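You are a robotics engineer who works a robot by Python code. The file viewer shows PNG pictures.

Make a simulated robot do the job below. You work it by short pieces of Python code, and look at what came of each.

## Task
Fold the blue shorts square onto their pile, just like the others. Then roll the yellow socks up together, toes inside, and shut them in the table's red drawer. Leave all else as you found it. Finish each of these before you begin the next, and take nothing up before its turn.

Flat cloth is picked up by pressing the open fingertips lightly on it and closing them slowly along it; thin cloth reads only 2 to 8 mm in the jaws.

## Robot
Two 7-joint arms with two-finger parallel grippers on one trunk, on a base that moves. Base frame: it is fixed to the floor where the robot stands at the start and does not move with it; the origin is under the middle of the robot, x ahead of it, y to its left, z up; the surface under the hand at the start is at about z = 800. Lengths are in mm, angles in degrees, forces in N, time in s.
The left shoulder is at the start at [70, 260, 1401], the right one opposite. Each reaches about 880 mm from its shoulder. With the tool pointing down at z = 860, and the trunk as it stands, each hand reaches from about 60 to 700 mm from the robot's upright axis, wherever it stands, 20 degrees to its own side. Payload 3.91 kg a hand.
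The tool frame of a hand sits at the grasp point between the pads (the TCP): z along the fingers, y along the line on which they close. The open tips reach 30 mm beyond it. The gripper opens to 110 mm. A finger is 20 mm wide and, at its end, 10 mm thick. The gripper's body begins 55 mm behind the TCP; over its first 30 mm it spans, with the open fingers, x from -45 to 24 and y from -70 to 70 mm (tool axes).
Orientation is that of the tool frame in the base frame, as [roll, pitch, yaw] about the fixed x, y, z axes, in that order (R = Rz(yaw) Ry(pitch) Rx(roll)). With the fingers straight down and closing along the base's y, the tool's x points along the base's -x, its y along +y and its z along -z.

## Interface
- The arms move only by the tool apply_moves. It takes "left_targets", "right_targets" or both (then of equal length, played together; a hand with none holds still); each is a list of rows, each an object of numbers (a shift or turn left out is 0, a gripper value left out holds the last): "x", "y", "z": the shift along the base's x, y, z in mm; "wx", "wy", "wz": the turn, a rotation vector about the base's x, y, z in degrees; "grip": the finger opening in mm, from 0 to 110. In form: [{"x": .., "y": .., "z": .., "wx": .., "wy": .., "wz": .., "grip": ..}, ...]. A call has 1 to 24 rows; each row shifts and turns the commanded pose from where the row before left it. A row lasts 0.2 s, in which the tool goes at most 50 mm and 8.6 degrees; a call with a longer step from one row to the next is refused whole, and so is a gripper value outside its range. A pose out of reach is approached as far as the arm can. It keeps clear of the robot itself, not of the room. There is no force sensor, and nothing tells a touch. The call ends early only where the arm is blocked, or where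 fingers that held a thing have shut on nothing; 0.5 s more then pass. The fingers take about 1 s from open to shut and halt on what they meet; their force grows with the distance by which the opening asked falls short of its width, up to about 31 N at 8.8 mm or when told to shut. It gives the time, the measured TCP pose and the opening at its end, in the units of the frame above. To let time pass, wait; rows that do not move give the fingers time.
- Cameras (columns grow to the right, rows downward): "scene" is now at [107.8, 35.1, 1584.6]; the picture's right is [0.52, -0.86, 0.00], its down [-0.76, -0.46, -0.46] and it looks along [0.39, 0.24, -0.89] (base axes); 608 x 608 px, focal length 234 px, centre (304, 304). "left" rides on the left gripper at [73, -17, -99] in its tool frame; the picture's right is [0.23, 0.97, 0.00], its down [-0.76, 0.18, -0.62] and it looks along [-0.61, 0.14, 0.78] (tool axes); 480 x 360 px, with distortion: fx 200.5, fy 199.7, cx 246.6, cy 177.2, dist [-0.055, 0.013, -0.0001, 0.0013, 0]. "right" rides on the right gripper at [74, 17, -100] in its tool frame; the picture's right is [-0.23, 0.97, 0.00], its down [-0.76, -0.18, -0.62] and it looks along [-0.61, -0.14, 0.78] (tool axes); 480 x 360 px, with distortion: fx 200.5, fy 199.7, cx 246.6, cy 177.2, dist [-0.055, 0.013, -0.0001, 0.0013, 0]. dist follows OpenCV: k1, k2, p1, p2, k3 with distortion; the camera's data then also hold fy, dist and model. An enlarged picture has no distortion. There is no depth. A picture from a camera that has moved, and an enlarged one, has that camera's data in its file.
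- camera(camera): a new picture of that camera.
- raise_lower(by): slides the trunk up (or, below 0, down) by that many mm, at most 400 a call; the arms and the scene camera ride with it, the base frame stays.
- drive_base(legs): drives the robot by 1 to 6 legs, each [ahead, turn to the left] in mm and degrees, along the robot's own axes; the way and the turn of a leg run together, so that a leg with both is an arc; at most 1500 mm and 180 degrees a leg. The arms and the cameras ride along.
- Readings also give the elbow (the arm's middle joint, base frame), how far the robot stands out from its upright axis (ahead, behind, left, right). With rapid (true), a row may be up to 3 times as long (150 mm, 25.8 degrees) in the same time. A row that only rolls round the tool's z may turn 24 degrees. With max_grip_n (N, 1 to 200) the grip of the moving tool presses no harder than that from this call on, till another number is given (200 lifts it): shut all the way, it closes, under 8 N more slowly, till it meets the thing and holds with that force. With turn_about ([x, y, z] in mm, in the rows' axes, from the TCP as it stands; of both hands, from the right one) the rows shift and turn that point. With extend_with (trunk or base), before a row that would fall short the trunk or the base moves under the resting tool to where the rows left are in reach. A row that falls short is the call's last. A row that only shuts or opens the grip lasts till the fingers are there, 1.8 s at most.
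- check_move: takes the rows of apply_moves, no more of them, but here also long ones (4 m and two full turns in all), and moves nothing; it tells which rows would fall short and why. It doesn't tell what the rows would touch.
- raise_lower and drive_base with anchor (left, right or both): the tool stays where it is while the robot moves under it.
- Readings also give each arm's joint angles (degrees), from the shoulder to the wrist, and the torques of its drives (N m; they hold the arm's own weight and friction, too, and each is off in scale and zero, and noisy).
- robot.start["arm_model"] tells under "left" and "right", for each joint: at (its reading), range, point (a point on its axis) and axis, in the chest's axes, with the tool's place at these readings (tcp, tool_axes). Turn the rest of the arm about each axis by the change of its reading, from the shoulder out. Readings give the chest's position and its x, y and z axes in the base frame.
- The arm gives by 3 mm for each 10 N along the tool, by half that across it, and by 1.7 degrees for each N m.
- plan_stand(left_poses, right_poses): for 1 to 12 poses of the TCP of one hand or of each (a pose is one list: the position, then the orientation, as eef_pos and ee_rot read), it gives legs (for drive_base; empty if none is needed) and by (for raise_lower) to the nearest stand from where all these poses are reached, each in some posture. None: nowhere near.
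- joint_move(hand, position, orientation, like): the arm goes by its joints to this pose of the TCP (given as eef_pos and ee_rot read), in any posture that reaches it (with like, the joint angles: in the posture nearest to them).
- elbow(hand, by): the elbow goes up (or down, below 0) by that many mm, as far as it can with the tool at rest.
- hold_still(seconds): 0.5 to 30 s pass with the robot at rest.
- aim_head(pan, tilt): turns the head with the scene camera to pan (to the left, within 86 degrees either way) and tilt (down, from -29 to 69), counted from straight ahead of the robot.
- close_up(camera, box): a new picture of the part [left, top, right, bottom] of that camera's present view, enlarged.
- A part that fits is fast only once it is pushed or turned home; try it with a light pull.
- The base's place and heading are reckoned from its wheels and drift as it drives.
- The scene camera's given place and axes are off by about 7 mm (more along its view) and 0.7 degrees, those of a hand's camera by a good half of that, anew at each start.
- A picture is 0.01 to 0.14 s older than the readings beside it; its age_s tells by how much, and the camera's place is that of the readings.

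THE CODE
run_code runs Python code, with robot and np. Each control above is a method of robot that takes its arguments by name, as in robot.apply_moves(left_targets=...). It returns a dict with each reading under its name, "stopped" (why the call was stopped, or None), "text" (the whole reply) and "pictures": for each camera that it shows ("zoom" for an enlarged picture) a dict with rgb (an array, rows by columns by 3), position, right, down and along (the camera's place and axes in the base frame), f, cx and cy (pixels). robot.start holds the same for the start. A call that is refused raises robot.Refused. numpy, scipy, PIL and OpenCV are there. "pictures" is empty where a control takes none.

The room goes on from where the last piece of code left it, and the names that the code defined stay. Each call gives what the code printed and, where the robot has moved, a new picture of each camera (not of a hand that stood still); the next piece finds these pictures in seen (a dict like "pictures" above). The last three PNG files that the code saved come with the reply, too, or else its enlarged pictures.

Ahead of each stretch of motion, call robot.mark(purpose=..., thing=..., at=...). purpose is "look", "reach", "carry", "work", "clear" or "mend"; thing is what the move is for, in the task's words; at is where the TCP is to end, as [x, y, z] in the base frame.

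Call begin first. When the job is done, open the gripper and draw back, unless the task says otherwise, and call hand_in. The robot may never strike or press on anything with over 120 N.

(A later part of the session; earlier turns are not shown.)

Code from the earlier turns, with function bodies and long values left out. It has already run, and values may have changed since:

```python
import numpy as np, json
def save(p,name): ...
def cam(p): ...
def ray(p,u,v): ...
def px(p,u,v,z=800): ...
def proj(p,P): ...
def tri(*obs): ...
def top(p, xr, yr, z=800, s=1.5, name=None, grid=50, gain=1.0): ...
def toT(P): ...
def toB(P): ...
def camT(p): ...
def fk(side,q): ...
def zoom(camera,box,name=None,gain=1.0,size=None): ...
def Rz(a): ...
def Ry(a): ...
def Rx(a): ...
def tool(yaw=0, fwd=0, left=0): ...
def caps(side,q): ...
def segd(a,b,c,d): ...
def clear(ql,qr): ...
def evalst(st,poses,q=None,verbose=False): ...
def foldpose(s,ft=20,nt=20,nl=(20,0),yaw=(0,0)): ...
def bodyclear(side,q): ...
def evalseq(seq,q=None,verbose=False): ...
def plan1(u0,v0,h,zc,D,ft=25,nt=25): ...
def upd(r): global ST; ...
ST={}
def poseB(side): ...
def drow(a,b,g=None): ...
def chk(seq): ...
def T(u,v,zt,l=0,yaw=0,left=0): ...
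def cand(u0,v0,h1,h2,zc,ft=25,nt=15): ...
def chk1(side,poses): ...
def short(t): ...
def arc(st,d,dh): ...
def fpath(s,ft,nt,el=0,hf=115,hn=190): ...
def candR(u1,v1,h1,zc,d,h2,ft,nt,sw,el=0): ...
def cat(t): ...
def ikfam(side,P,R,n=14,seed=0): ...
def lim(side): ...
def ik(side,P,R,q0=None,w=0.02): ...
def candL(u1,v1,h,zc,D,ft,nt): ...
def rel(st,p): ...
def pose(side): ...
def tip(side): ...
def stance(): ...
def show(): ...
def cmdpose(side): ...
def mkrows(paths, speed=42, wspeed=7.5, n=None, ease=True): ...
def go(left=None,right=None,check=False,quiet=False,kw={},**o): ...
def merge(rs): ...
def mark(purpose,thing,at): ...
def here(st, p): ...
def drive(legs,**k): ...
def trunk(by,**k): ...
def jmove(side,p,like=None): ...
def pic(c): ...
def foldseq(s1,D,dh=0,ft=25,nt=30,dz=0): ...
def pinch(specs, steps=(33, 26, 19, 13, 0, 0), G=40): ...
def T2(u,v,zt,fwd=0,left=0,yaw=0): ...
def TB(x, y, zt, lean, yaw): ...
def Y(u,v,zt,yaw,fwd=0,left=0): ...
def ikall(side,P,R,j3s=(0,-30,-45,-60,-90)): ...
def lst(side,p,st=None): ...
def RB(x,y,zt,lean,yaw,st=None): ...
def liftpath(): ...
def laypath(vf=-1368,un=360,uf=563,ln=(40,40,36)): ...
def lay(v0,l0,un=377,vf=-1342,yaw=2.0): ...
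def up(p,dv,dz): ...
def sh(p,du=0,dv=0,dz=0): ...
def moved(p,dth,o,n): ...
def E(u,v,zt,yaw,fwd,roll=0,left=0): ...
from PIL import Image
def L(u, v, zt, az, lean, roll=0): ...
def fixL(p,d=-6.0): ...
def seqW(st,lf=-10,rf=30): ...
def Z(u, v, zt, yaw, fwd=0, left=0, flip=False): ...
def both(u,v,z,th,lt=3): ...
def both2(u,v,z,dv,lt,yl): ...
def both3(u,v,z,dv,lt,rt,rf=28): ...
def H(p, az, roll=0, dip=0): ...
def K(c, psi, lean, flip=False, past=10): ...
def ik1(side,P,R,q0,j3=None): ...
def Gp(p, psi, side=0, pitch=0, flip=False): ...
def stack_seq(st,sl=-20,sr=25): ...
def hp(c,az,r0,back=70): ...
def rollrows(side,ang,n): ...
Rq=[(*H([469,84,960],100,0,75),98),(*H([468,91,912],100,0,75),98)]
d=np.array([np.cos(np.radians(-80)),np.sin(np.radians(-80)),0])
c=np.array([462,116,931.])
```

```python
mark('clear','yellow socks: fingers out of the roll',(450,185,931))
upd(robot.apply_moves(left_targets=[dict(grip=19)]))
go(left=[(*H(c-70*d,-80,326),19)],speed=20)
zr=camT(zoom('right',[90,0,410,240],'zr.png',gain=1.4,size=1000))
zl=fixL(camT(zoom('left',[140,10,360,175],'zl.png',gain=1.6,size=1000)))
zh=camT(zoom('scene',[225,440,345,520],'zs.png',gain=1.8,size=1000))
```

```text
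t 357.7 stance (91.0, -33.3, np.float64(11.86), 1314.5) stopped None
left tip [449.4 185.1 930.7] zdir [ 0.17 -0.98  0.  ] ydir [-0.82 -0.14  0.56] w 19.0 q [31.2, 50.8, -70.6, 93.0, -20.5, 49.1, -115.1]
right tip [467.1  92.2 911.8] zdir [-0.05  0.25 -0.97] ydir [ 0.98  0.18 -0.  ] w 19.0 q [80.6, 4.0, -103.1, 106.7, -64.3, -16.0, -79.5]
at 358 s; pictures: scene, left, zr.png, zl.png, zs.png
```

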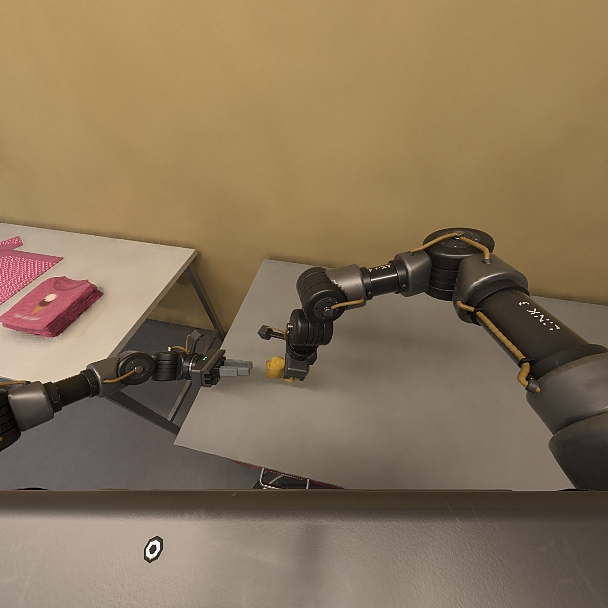

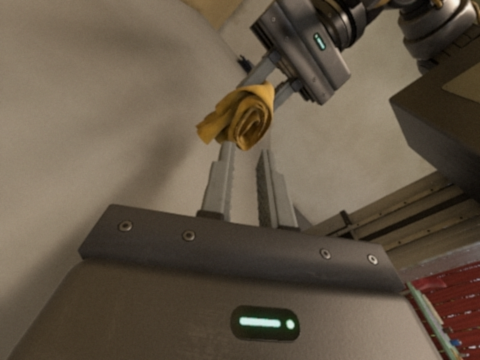

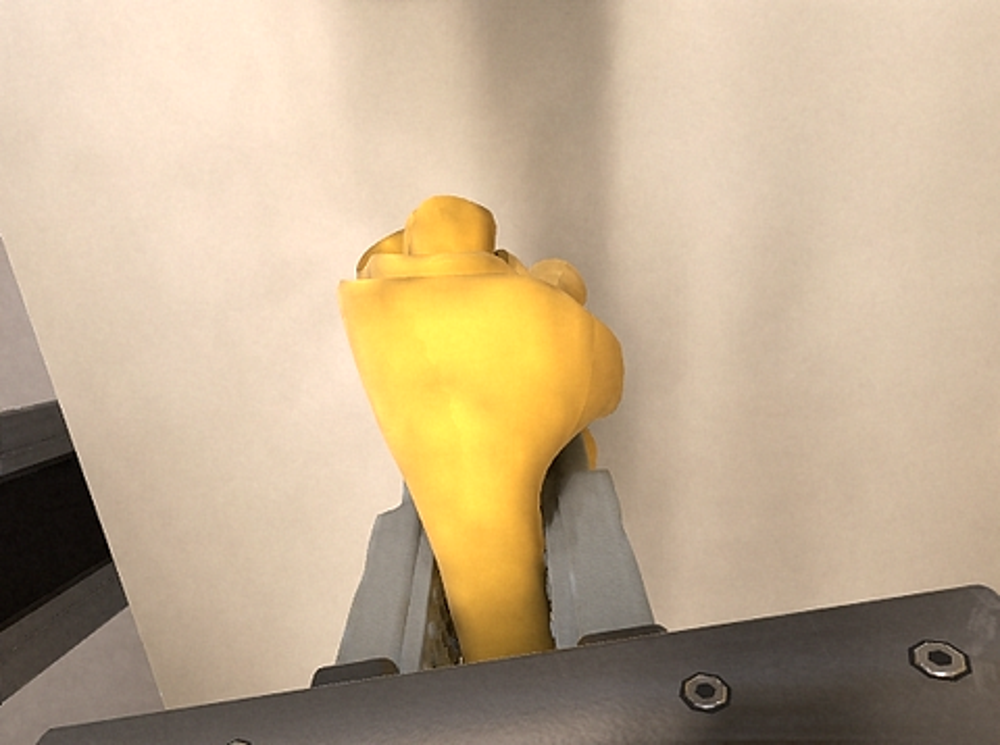

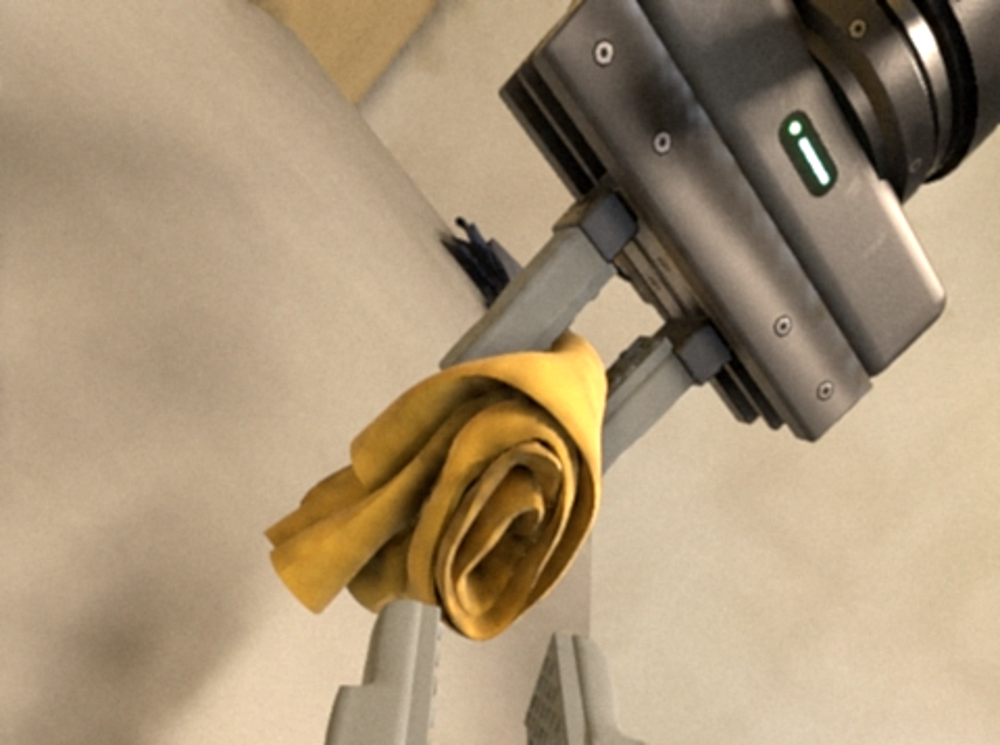

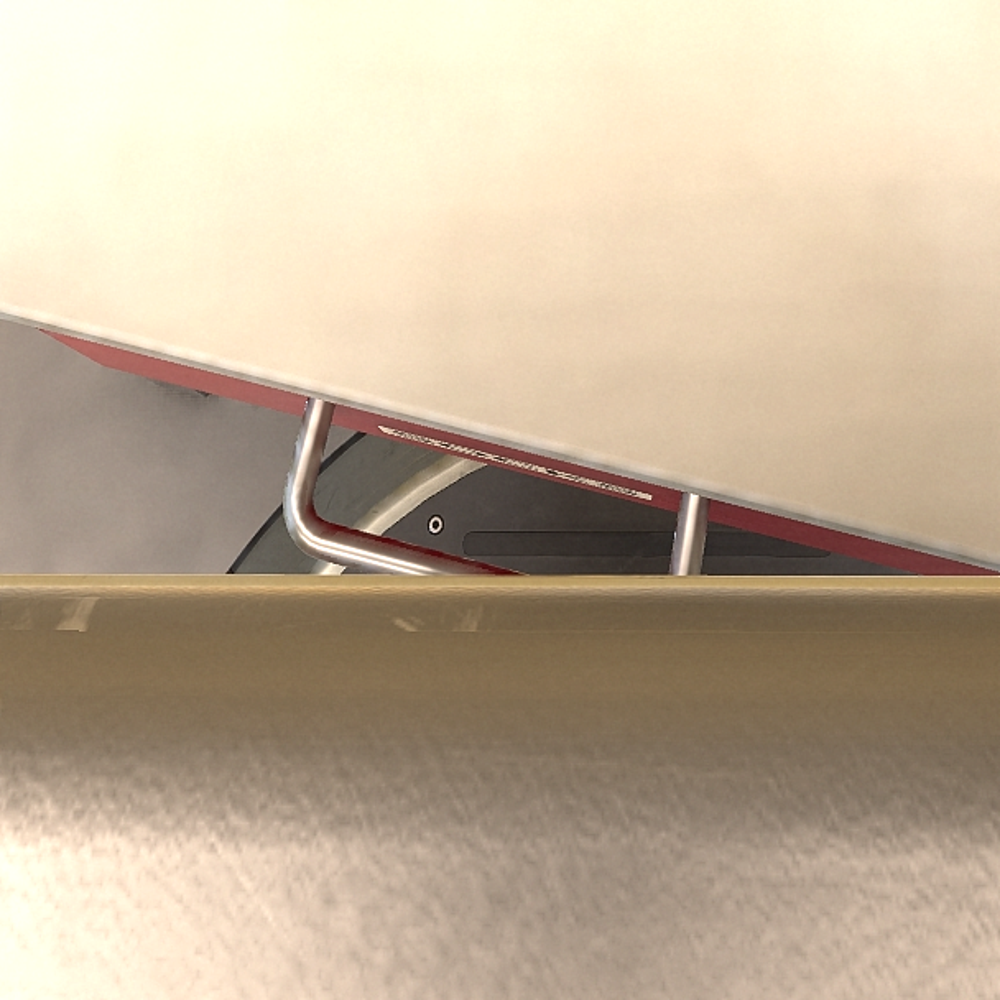

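```python
print(px(zh,305*.608,535*.608,729),px(zh,440*.608,572*.608,729),px(zh,690*.608,540*.608,729),px(zh,320*.608,410*.608,729),'edge',px(zh,500*.608,442*.608,800))
def dseq(st):
    Rc=Gp([250,-20,930],5,12,0,False)
    return [(st,H([170,110,860],-35,295,25),Rc),
      (st,H([190,58,775],0,270,45),Rc),(st,H([240,58,720],0,270,45),Rc),
      (st,H([130,58,720],0,270,45),Rc),(st,H([15,58,720],0,270,45),Rc),
      (st,H([15,58,720],0,270,45),Gp([140,-15,880],0,10)),
      (st,H([15,58,720],0,270,45),Gp([140,-15,655],0,10))]
for dd,dh in((-280,0),(-330,0),(-300,-12)):
    st=arc(stance(),dd,dh); print(np.round(st),chk(dseq(st))['text'])
```

```text
[227.5 111.5 729. ] [227.5  66.6 729. ] [251.8  -9.2 729. ] [259.7 117.1 729. ] edge [259.8  51.1 800. ]
[-183.  -91.   12. 1314.] every row is in reach
[-232. -101.   12. 1314.] every row is in reach
[-207.  -64.   -0. 1314.] every row is in reach
at 358 s; pictures: scene
```

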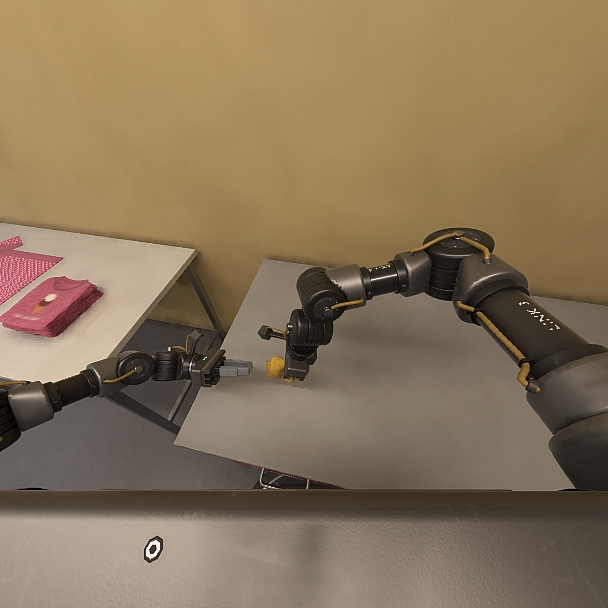

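```python
mark('reach','red drawer: handle',(228,53,729))
drive([[-330,0]])
ps=pic('scene'); cc=proj(ps,np.array([[245,53,720.]]))[0]; print(cc)
zh2=camT(zoom('scene',[cc[0]-70,cc[1]-70,cc[0]+70,cc[1]+70],'zs.png',gain=1.8,size=1000))
```

```text
t 360.2 stance (-232.6, -105.6, np.float64(11.86), 1314.5) stopped None
left tip [128.7 113.2 929.9] zdir [ 0.17 -0.98  0.  ] ydir [-0.82 -0.14  0.56] w 19.0 q [31.2, 50.8, -70.7, 93.0, -20.5, 49.1, -115.0]
right tip [146.   20.8 911. ] zdir [-0.05  0.25 -0.97] ydir [ 0.98  0.18 -0.01] w 19.0 q [80.6, 4.0, -103.1, 106.6, -64.3, -16.0, -79.5]
[288.72421977 367.38037819]
at 361 s; pictures: scene, right, left, zs.png
```

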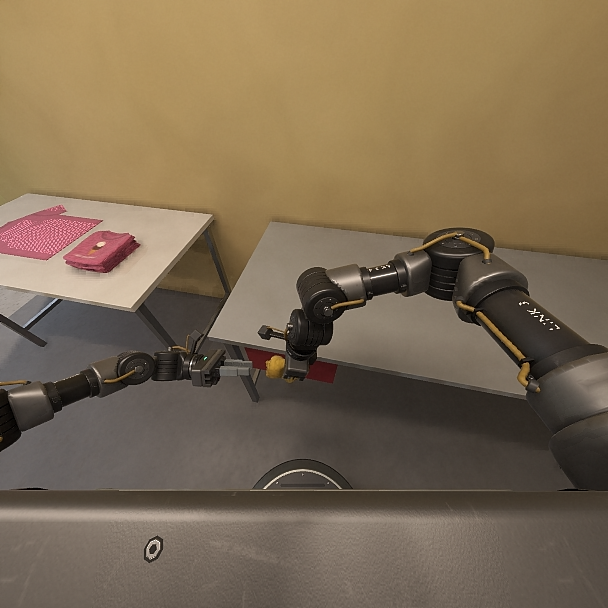

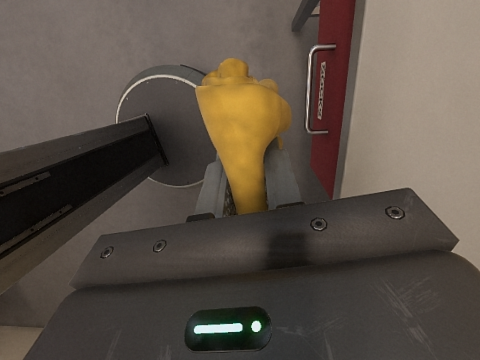

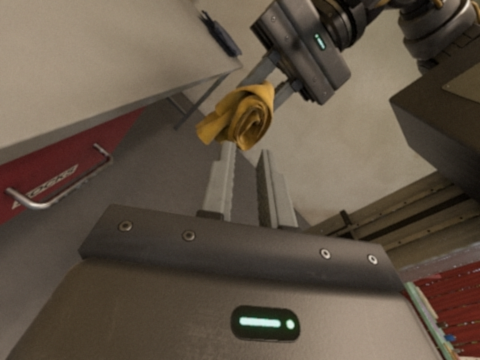

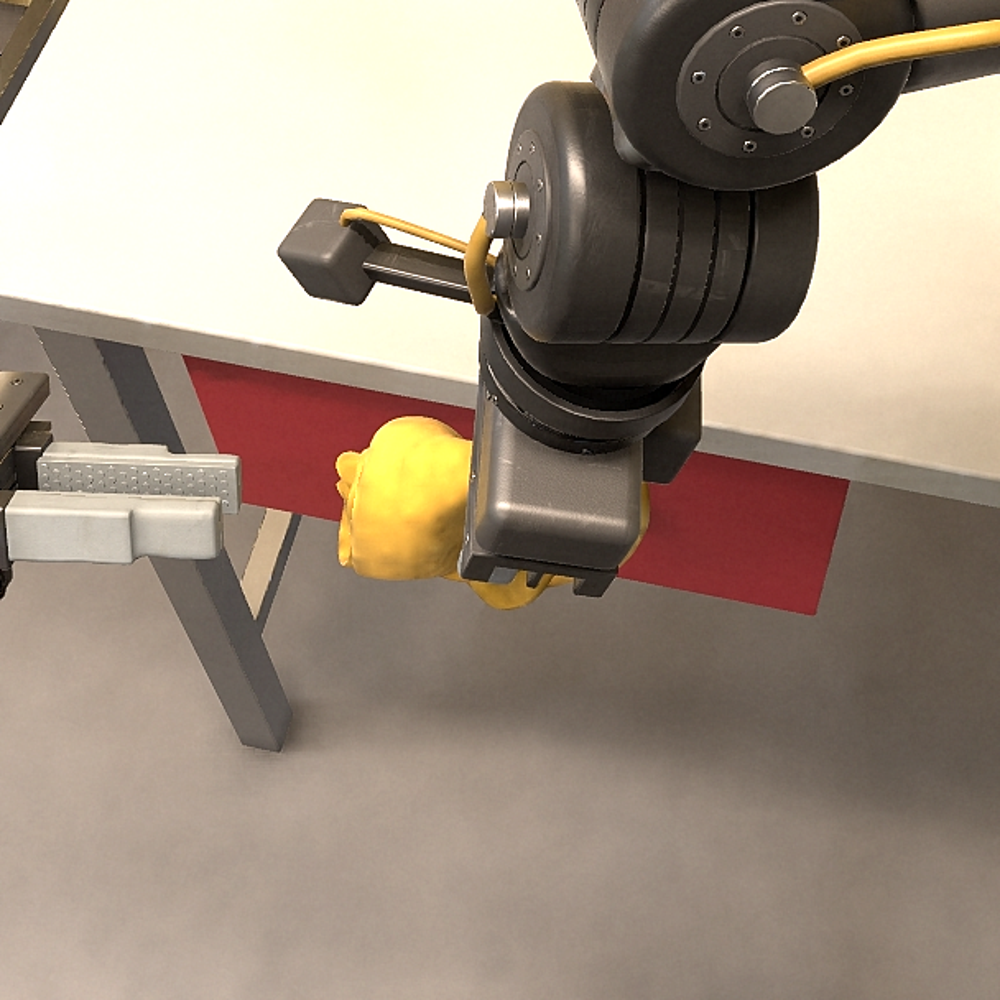

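```python
zr=camT(zoom('right',[260,20,400,170],'zr.png',gain=2,size=1000))
zl=fixL(camT(zoom('left',[0,105,160,225],'zl.png',gain=2.2,size=1000)))
print(zr['rgb'].shape,zr['position'],zl['position'])
```

```text
(358, 480, 3) [ 156.01568859   60.21498911 1057.4       ] [162.73430517 246.97130168 982.7052    ]
at 361 s; pictures: zr.png, zl.png
```

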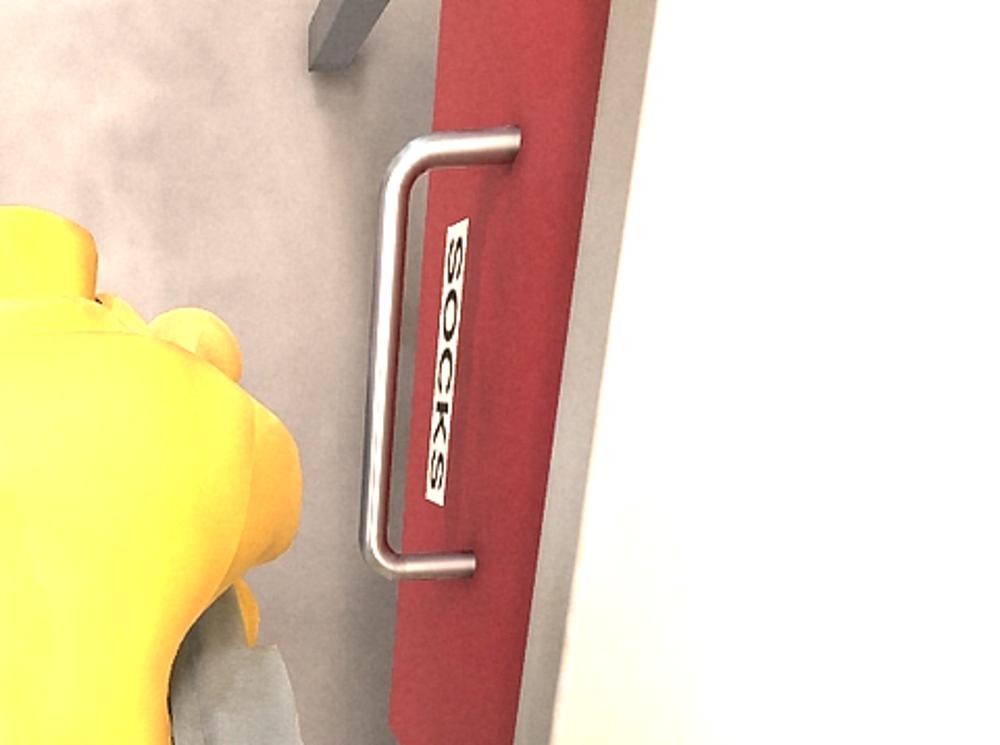

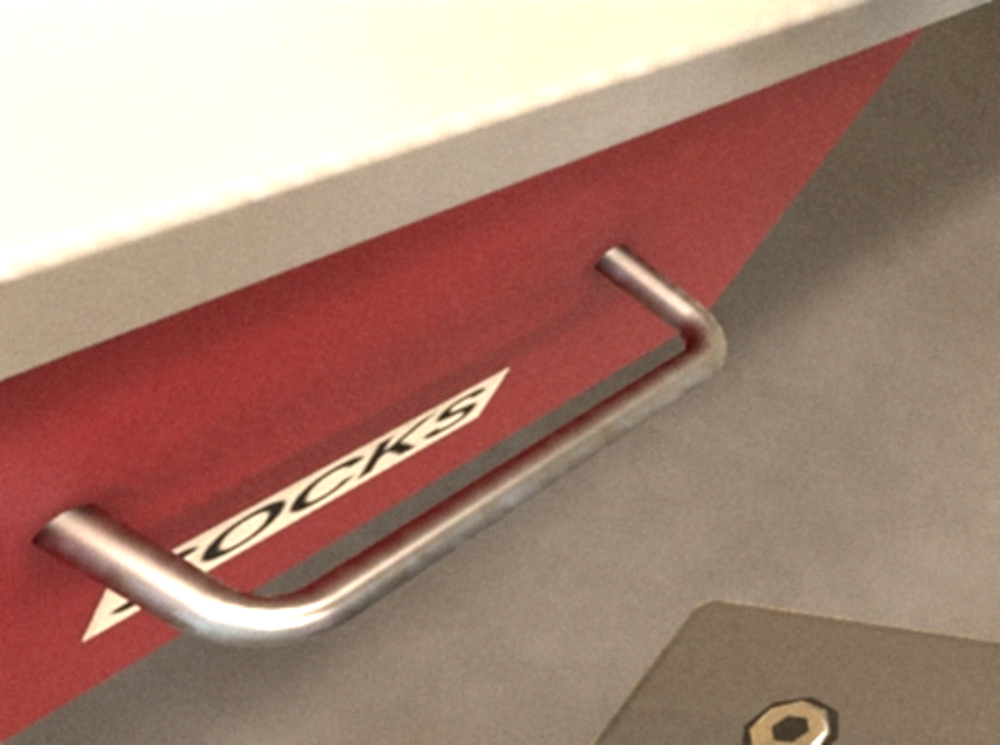

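```python
for n,a,b in(('postL',(517,143),(62,527)),('postR',(473,563),(612,258)),('cornerL',(405,160),(270,618)),('cornerR',(378,558),(708,342)),('labelTR',(443,505),(510,368)),('labelBL',(449,225),(82,640))):
    print(n,tri((zr,a[0]*.48,a[1]*.48),(zl,b[0]*.48,b[1]*.48)))
def onu(p,a,b,u):
    o,dd=ray(p,a,b); return np.round(o+dd*(u-o[0])/dd[0],1)
print('table edge',px(zr,650*.48,20*.48,800),px(zr,555*.48,700*.48,800),px(zh2,100*.608,322*.608,800),px(zh2,950*.608,472*.608,800))
for n,a in(('TL',(183,356)),('TR',(848,480)),('BR',(816,614)),('B',(245,503))): print(n,onu(zh2,a[0]*.608,a[1]*.608,268))
```

```text
postL (array([261.8, 115.2, 711.9]), [4.0, 4.0])
postR (array([264.1, -10.6, 709.3]), [4.4, 4.4])
cornerL (array([229.3, 112.2, 715.9]), [2.9, 2.9])
cornerR (array([232.1,  -7.8, 709.5]), [3.0, 3.0])
labelTR (array([263.6,   4. , 668.9]), [4.0, 4.0])
labelBL (array([261.2, 101.1, 649.7]), [3.5, 3.5])
table edge [262.7 122.3 800. ] [266.2 -31.  800. ] [258.6 255.2 800. ] [ 265.3 -159.7  800. ]
TL [268.  223.5 762. ]
TR [ 268.  -115.8  767.1]
BR [ 268.  -116.4  599.2]
B [268.  220.4 590.6]
at 361 s; pictures: none, as the robot has not moved
```

```python
mark('reach','red drawer: handle',(188,53,762))
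Lq=[(*H([135,115,860],-40,298,24),40),(*H([188,55,762],0,270,45),40)]
Rq=[(*Gp([155,-45,935],5,13),15),(*Gp([160,-75,940],0,10),15)]
if go(left=Lq,right=Rq,check=True): go(left=Lq,right=Rq)
zl2=fixL(camT(zoom('left',[110,0,390,210],'zl.png',gain=2.2,size=1000)))
zr2=camT(zoom('right',[200,0,440,180],'zr.png',gain=2,size=1000))
zh2=camT(zoom('scene',[cc[0]-60,cc[1]-50,cc[0]+60,cc[1]+70],'zs.png',gain=1.8,size=1000))
```

```text
19 rows: every row is in reach
t 365.0 stance (-232.5, -105.6, np.float64(11.86), 1314.0) stopped None
left tip [186.6  54.4 762.2] zdir [ 0.71  0.   -0.71] ydir [ 0.71 -0.    0.71] w 40.0 q [-1.2, 11.4, -54.2, 101.2, 39.3, -49.8, -85.2]
right tip [158.8 -75.6 941.1] zdir [ 0.01  0.17 -0.98] ydir [1.   0.   0.01] w 20.5 q [85.5, 13.9, -103.1, 121.6, -71.2, -16.1, -63.1]
at 366 s; pictures: scene, right, left, zl.png, zr.png, zs.png
```

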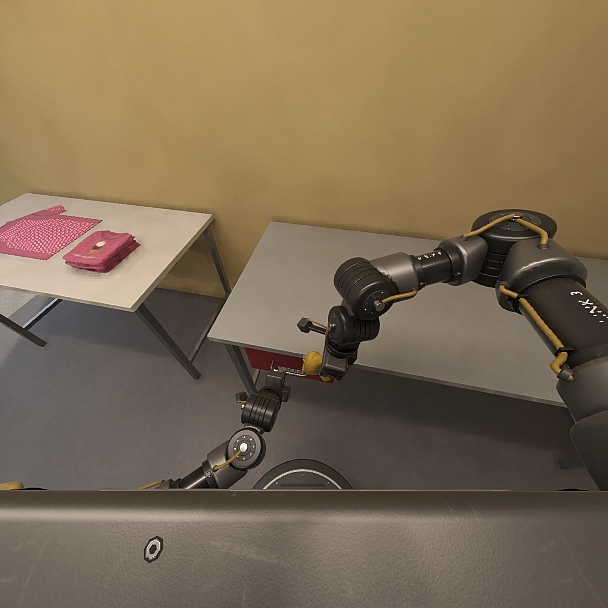

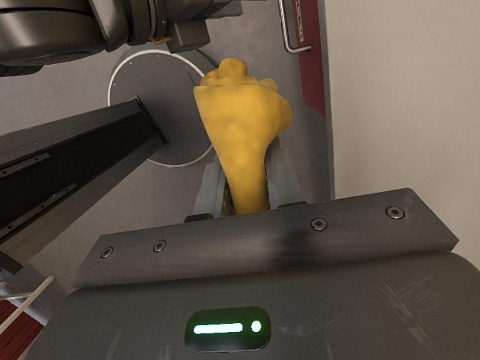

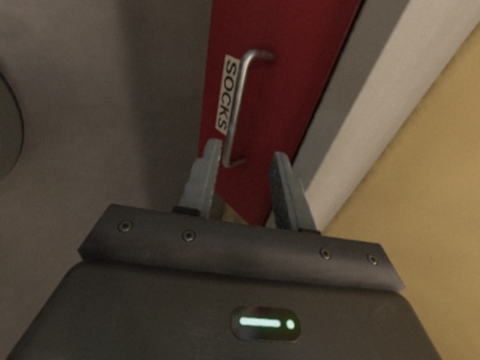

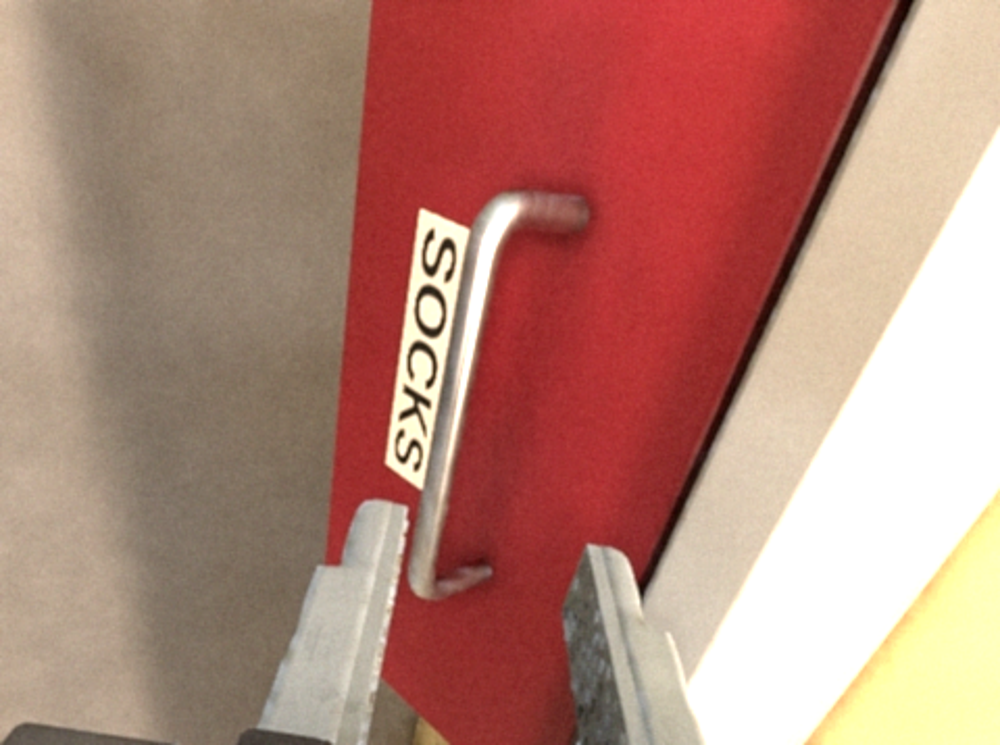

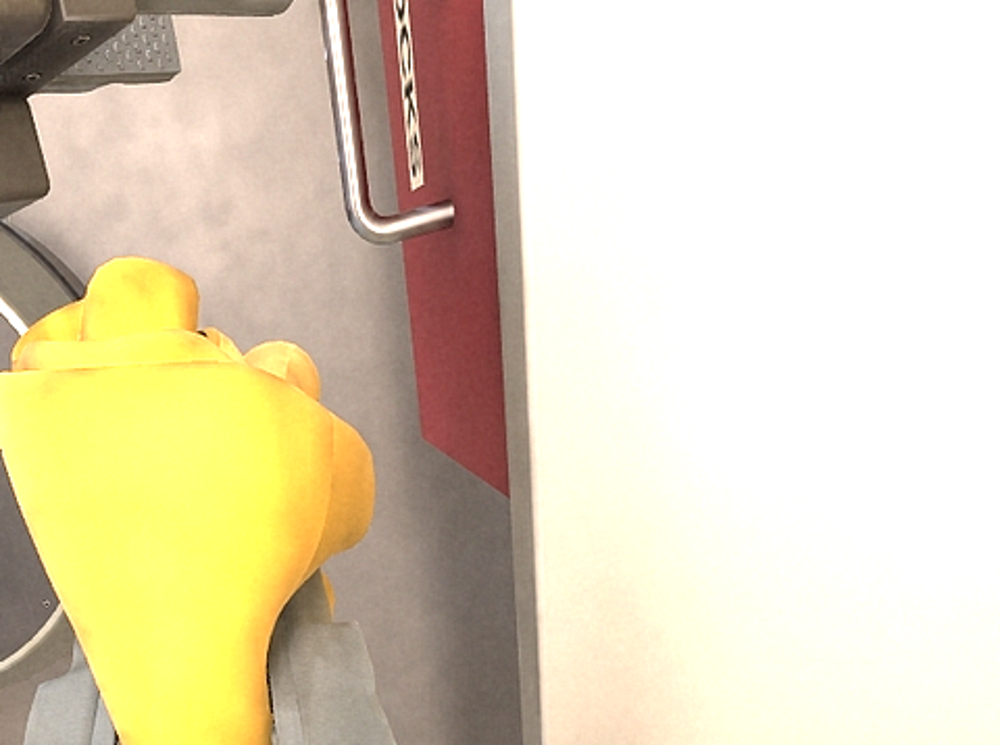

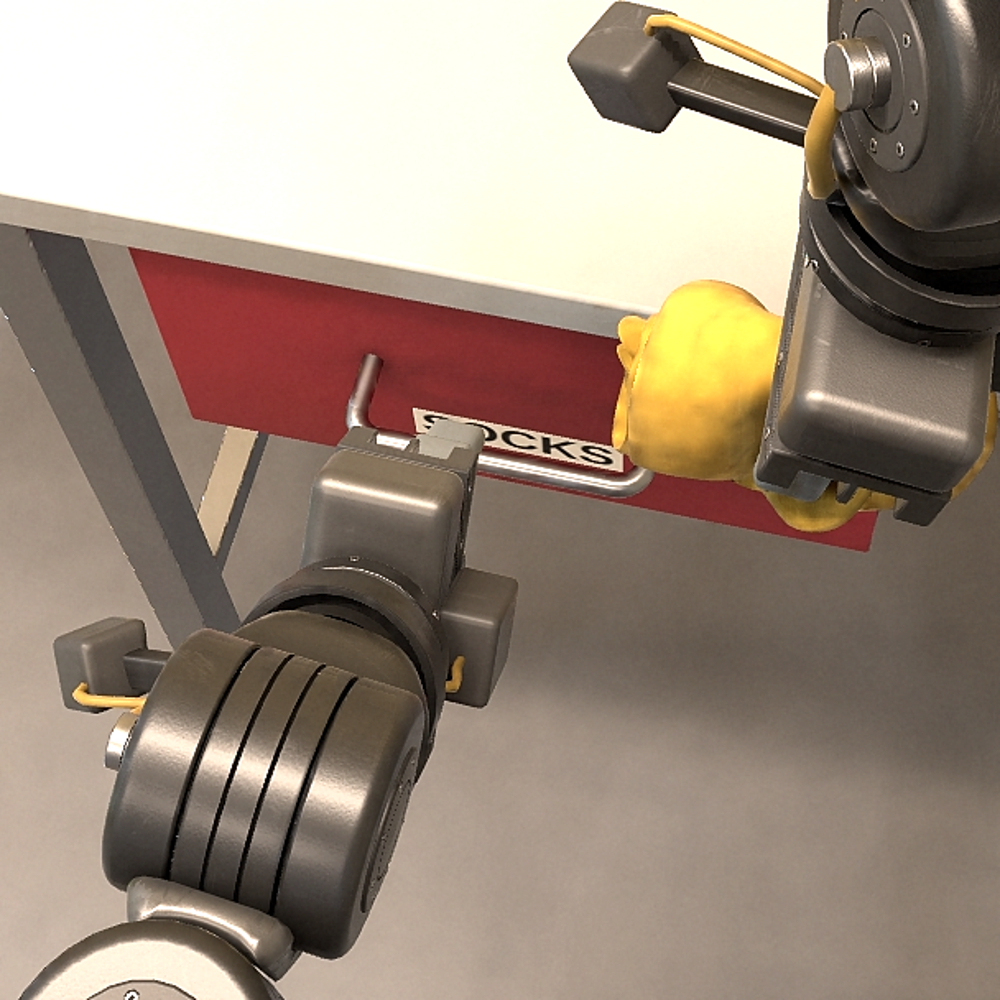

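```python
for n,a,b,c_ in(('postL',(517,143),(62,527),(578,213)),('postR',(473,563),(612,258),(485,572)),('cornerL',(405,160),(270,618),(500,212)),('cornerR',(378,558),(708,342),(425,585))):
    print(n,tri((zr,a[0]*.48,a[1]*.48),(zl,b[0]*.48,b[1]*.48),(zl2,c_[0]*.48,c_[1]*.48)),tri((zl,b[0]*.48,b[1]*.48),(zl2,c_[0]*.48,c_[1]*.48)),tri((zr,a[0]*.48,a[1]*.48),(zl2,c_[0]*.48,c_[1]*.48)))
for a in((482,260),(462,360),(440,480)): print(onu(zl2,a[0]*.48,a[1]*.48,229))
print('front top/bottom',onu(zl2,890*.48,5*.48,262),onu(zl2,650*.48,560*.48,262),onu(zl2,370*.48,5*.48,262),onu(zl2,330*.48,550*.48,262))
```

```text
postL (array([263.4, 113.5, 703.9]), [5.8, 3.6, 2.6]) (array([260.1, 112.1, 703.8]), [0.4, 0.4]) (array([269.2, 114.6, 698. ]), [3.3, 3.3])
postR (array([265.6, -12.9, 702.9]), [5.1, 4.7, 2.1]) (array([260.4, -10. , 705.7]), [2.1, 2.1]) (array([271.3, -14.6, 697.3]), [2.0, 2.0])
cornerL (array([230.2, 110.7, 706.6]), [5.0, 3.2, 3.0]) (array([228. , 109.2, 706. ]), [1.6, 1.6]) (array([234.8, 112.1, 699.8]), [2.8, 2.8])
cornerR (array([233.2,  -9.7, 702.8]), [3.5, 4.1, 2.7]) (array([229.7,  -7.2, 705.3]), [2.8, 2.8]) (array([237.4, -10.9, 697.2]), [0.9, 0.9])
[229.   98.6 700.9]
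[229.   72.7 700.8]
[229.   35.2 701.5]
front top/bottom [262.  162.5 762.5] [262.   33.6 763.7] [262.  145.3 599.8] [262.  -58.5 606.2]
at 366 s; pictures: none, as the robot has not moved
```

```python
mark('reach','red drawer: handle',(236,53,695))
Lq=[(*H([204,54,728],1,270,45),28),(*H([236.5,54,695],1,270,45),28)]
if go(left=Lq,check=True): go(left=Lq,speed=24)
zl2=fixL(camT(zoom('left',[160,60,340,195],'zl.png',gain=2.2,size=1000)))
```

```text
3 rows: every row is in reach
t 367.9 stance (-232.5, -105.6, np.float64(11.86), 1314.0) stopped None
left tip [235.   53.2 695.7] zdir [ 0.71  0.01 -0.71] ydir [0.71 0.01 0.71] w 28.0 q [4.2, 6.5, -50.5, 80.6, 27.3, -39.3, -73.4]
right tip [158.9 -75.5 941.1] zdir [ 0.01  0.17 -0.98] ydir [1.   0.   0.01] w 20.5 q [85.5, 13.9, -103.1, 121.6, -71.2, -16.1, -63.1]
at 368 s; pictures: scene, left, zl.png
```

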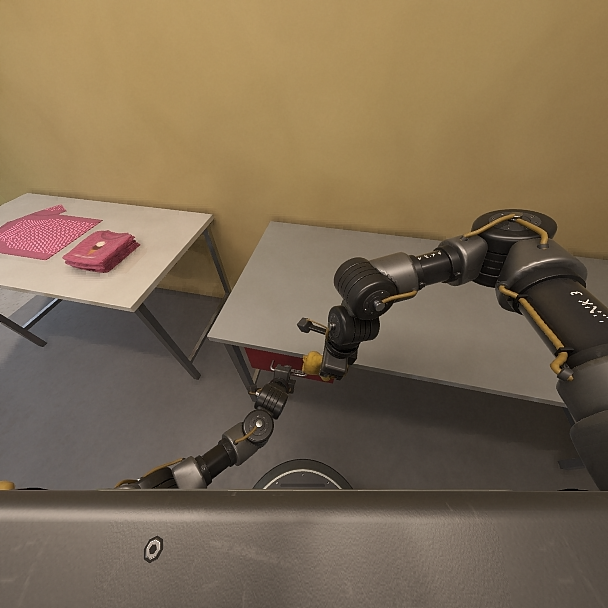

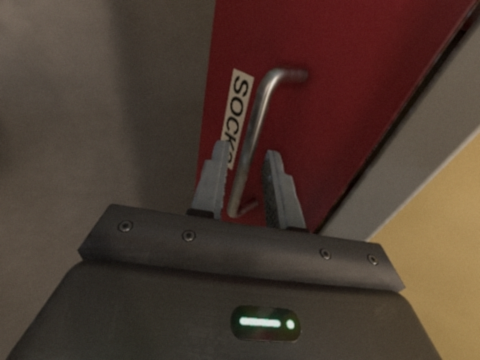

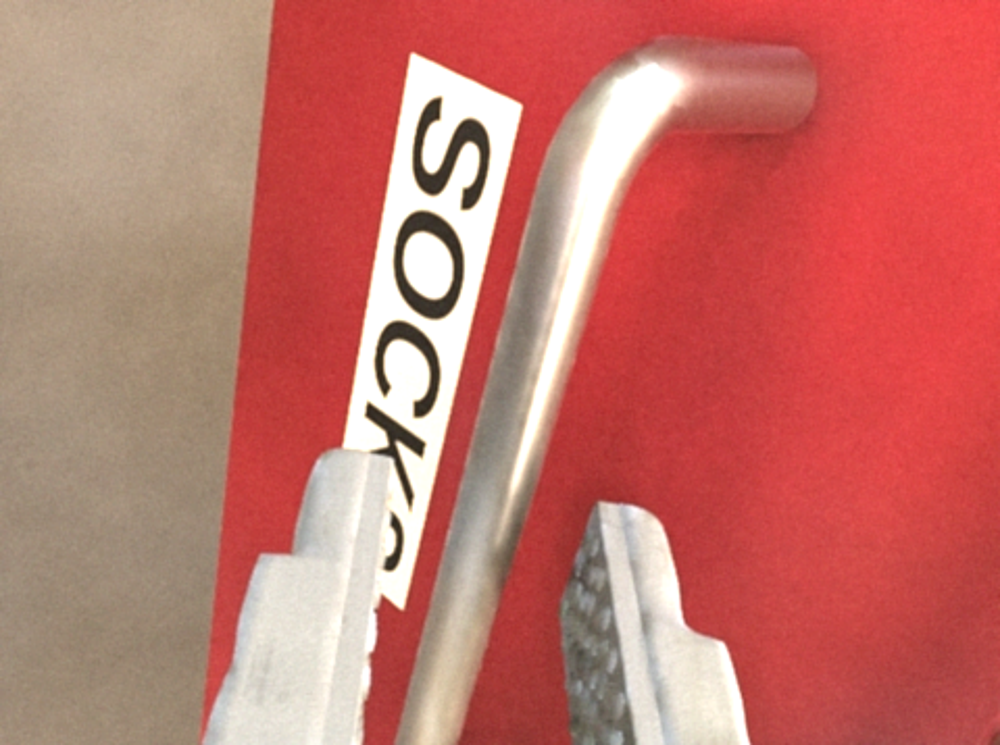

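```python
P,R=pose('left')
for n,b,c_ in(('postL',(62,527),(785,90)),('cornerL',(270,618),(615,118))):
    X,res=tri((zl,b[0]*.48,b[1]*.48),(zl2,c_[0]*.48,c_[1]*.48)); print(n,X,res,'tool',np.round(R.T@(X-P),1))
# bar width 10 mm: where the bar's centre line crosses the fingers' mid plane
for a in((560,270),(500,480),(440,700)):
    o,dd=ray(zl2,a[0]*.48,a[1]*.48); t=-(R[:,1]@(o-P))/(R[:,1]@dd); print(np.round(R.T@(o+t*dd-P),1), np.round(R.T@(onu(zl2,a[0]*.48,a[1]*.48,229)-P),1))
```

```text
postL [261.  111.4 700.8] [1.0, 1.0] tool [57.8 22.5 45.5]
cornerL [229.3 107.1 701.7] [1.7, 1.7] tool [54.   0.6 22.5]
[36.5 -0.  32.6] [39.4 -1.3 23.7]
[ 6.8 -0.  34. ] [12.6 -1.6 23.4]
[-33.1   0.   33.1] [-24.   -1.6  22.6]
at 368 s; pictures: none, as the robot has not moved
```

```python
go(left=[(*H([241,54,689.5],1,270,45),18)],n=2,quiet=True)
upd(robot.apply_moves(left_targets=[dict(grip=0)])); show()
mark('work','red drawer: pull open',(26,50,690))
go(left=[H([221,53.7,689.5],1,270,45)],speed=10)
t0=ST['left_joint torques']; print(t0)
```

```text
t 371.6 stance (-232.5, -105.6, np.float64(11.86), 1314.1) stopped None
left tip [240.4  53.4 690.6] zdir [ 0.71  0.01 -0.71] ydir [0.71 0.01 0.71] w 9.8 q [4.7, 6.1, -49.8, 78.8, 25.7, -38.0, -72.0]
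right tip [158.9 -75.6 941.1] zdir [ 0.01  0.17 -0.98] ydir [1.   0.   0.01] w 20.5 q [85.5, 13.9, -103.1, 121.6, -71.2, -16.1, -63.1]
t 372.6 stance (-232.5, -105.6, np.float64(11.86), 1314.1) stopped None
left tip [220.9  53.2 690.7] zdir [ 0.71  0.01 -0.7 ] ydir [0.7  0.01 0.71] w 9.8 q [2.5, 7.3, -50.9, 81.5, 27.9, -37.9, -73.0]
right tip [159.  -75.8 941.1] zdir [ 0.01  0.17 -0.98] ydir [1.   0.   0.01] w 20.5 q [85.5, 13.9, -103.1, 121.6, -71.2, -16.1, -63.1]
[4.19, -1.73, 0.89, 5.76, 0.11, -0.04, 0.13]
at 373 s; pictures: scene, left
```

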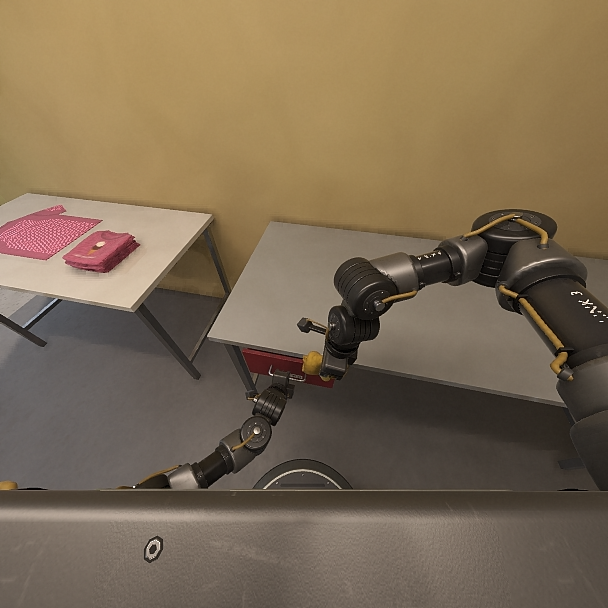

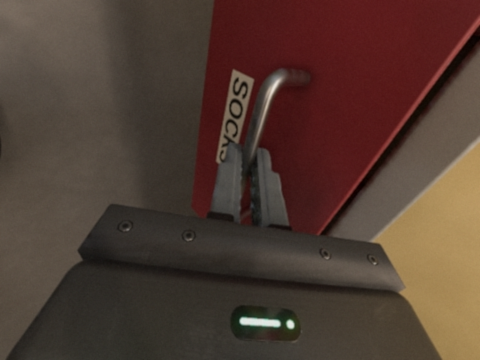

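```python
Lq=[H([26,50.3,689.5],1,270,45)]
if go(left=Lq,check=True): go(left=Lq,speed=24)
print(ST['left_joint torques'])
zs=camT(zoom('scene',[210,330,360,480],'zs.png',gain=2,size=1000))
pr=pic('right'); Image.fromarray(np.clip(pr['rgb']*1.8,0,255).astype(np.uint8)).resize((1100,825),Image.BICUBIC).save('r.png')
```

```text
6 rows: every row is in reach
t 375.0 stance (-232.5, -105.6, np.float64(11.86), 1314.1) stopped None
left tip [ 26.8  51.2 690.6] zdir [ 0.71  0.01 -0.7 ] ydir [0.7  0.01 0.71] w 9.8 q [-19.0, 16.4, -59.2, 98.1, 45.7, -28.2, -82.4]
right tip [158.9 -75.6 941.1] zdir [ 0.01  0.17 -0.98] ydir [1.   0.   0.01] w 20.5 q [85.5, 13.9, -103.1, 121.6, -71.2, -16.1, -63.1]
[-5.2, -1.03, -2.65, 5.4, -0.34, -0.19, 0.07]
at 375 s; pictures: scene, left, zs.png, r.png
```

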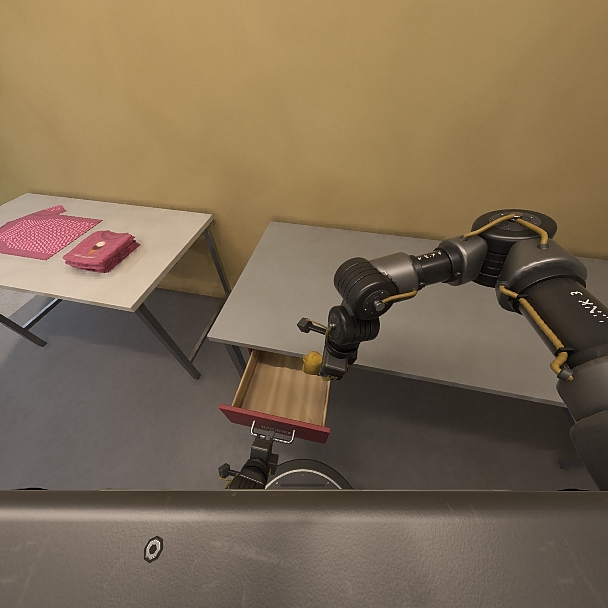

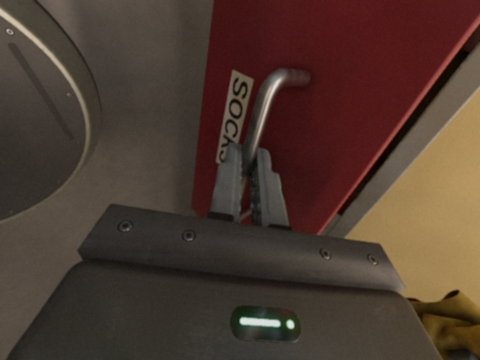

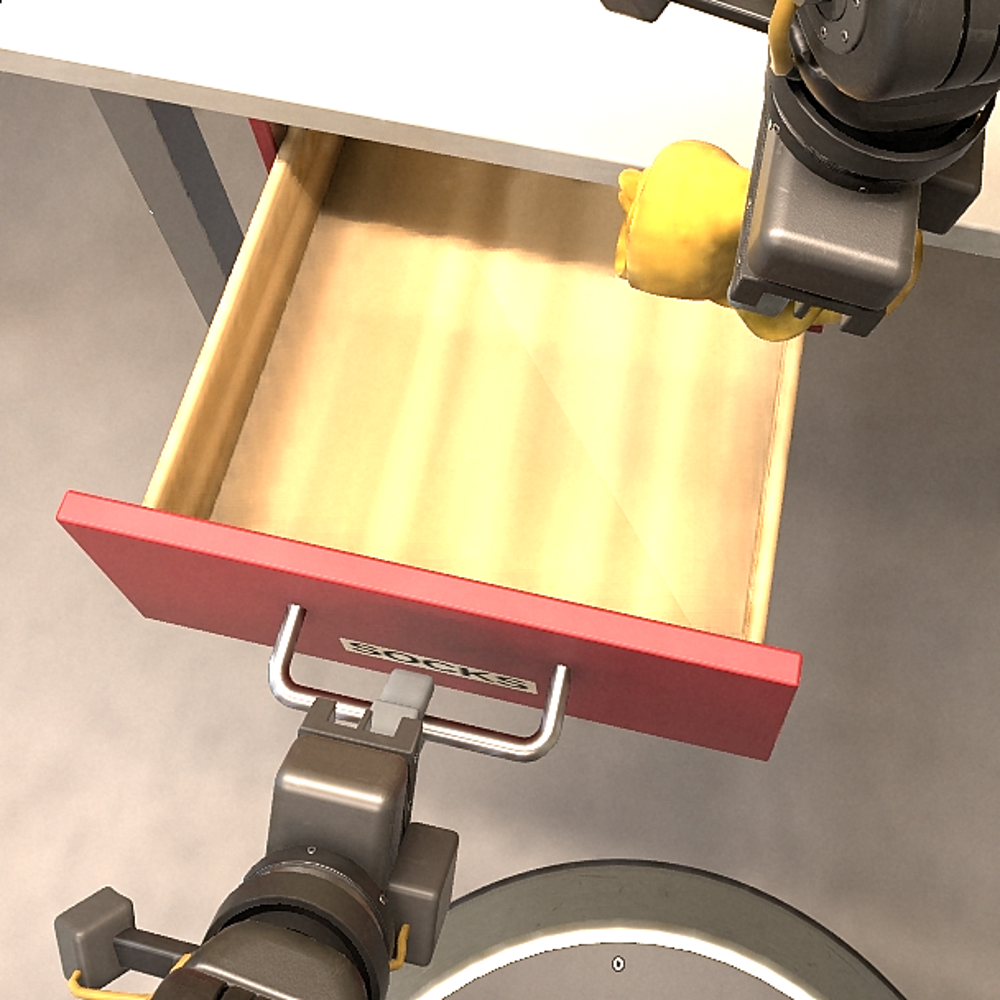

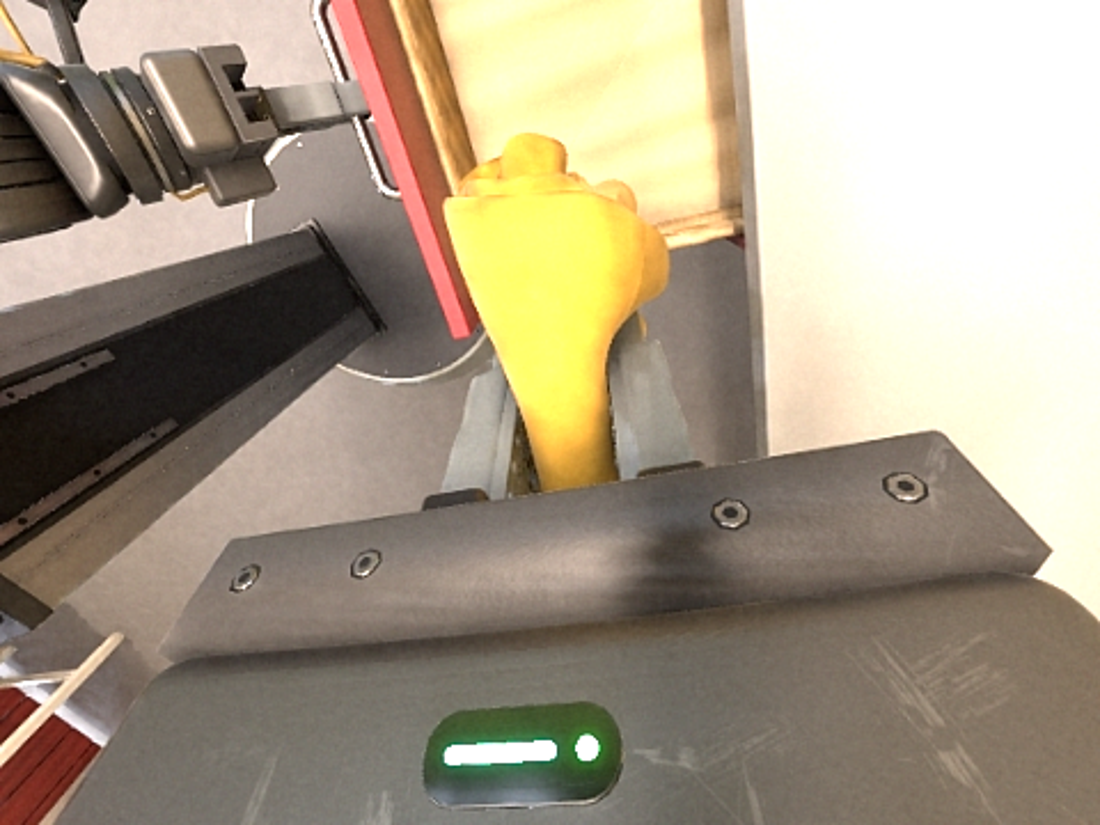

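```python
mark('carry','yellow socks: into the red drawer',(150,25,635))
Rq=[Gp([160,-10,900],1,10),Gp([160,25,800],1,10)]
if go(right=Rq,check=True): go(right=Rq,speed=34)
pr2=pic('right'); Image.fromarray(np.clip(pr2['rgb']*1.8,0,255).astype(np.uint8)).resize((1100,825),Image.BICUBIC).save('r.png')
k6=.608
for z in(600,615,630): print(z,'left floor',px(zs,345*k6,138*k6,z),px(zs,207*k6,520*k6,z),'right floor',px(zs,783*k6,345*k6,z),px(zs,743*k6,635*k6,z))
for z in(735,750): print(z,'left top',px(zs,310*k6,132*k6,z),px(zs,163*k6,508*k6,z),'right top',px(zs,790*k6,340*k6,z),px(zs,752*k6,638*k6,z))
print('panel back top',px(zs,68*k6,491*k6,765),px(zs,800*k6,655*k6,765))
```

```text
5 rows: every row is in reach
t 376.8 stance (-232.5, -105.6, np.float64(11.86), 1314.1) stopped None
left tip [ 26.1  51.2 690.7] zdir [ 0.71  0.01 -0.7 ] ydir [0.7  0.01 0.71] w 9.8 q [-19.0, 16.4, -59.2, 98.2, 45.8, -28.3, -82.5]
right tip [158.6  24.8 800.3] zdir [ 0.    0.17 -0.99] ydir [1.   0.01 0.01] w 20.5 q [70.1, -1.2, -110.2, 88.3, -59.3, -21.1, -82.9]
600 left floor [347.6 207.1 600. ] [104.5 206.  600. ] right floor [269.7 -93.9 600. ] [108.7 -95.8 600. ]
615 left floor [340.2 202.4 615. ] [101.1 201.4 615. ] right floor [263.6 -93.6 615. ] [105.2 -95.5 615. ]
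630 left floor [332.8 197.7 630. ] [ 97.7 196.8 630. ] right floor [257.4 -93.4 630. ] [101.7 -95.2 630. ]
735 left top [280.6 185.5 735. ] [ 74.6 186.9 735. ] right top [218.  -94.6 735. ] [ 77.1 -97.2 735. ]
750 left top [273.2 180.5 750. ] [ 71.2 181.8 750. ] right top [211.8 -94.2 750. ] [ 73.6 -96.8 750. ]
panel back top [ 65.8 222.6 765. ] [  67.9 -117.9  765. ]
at 377 s; pictures: scene, right, r.png
```

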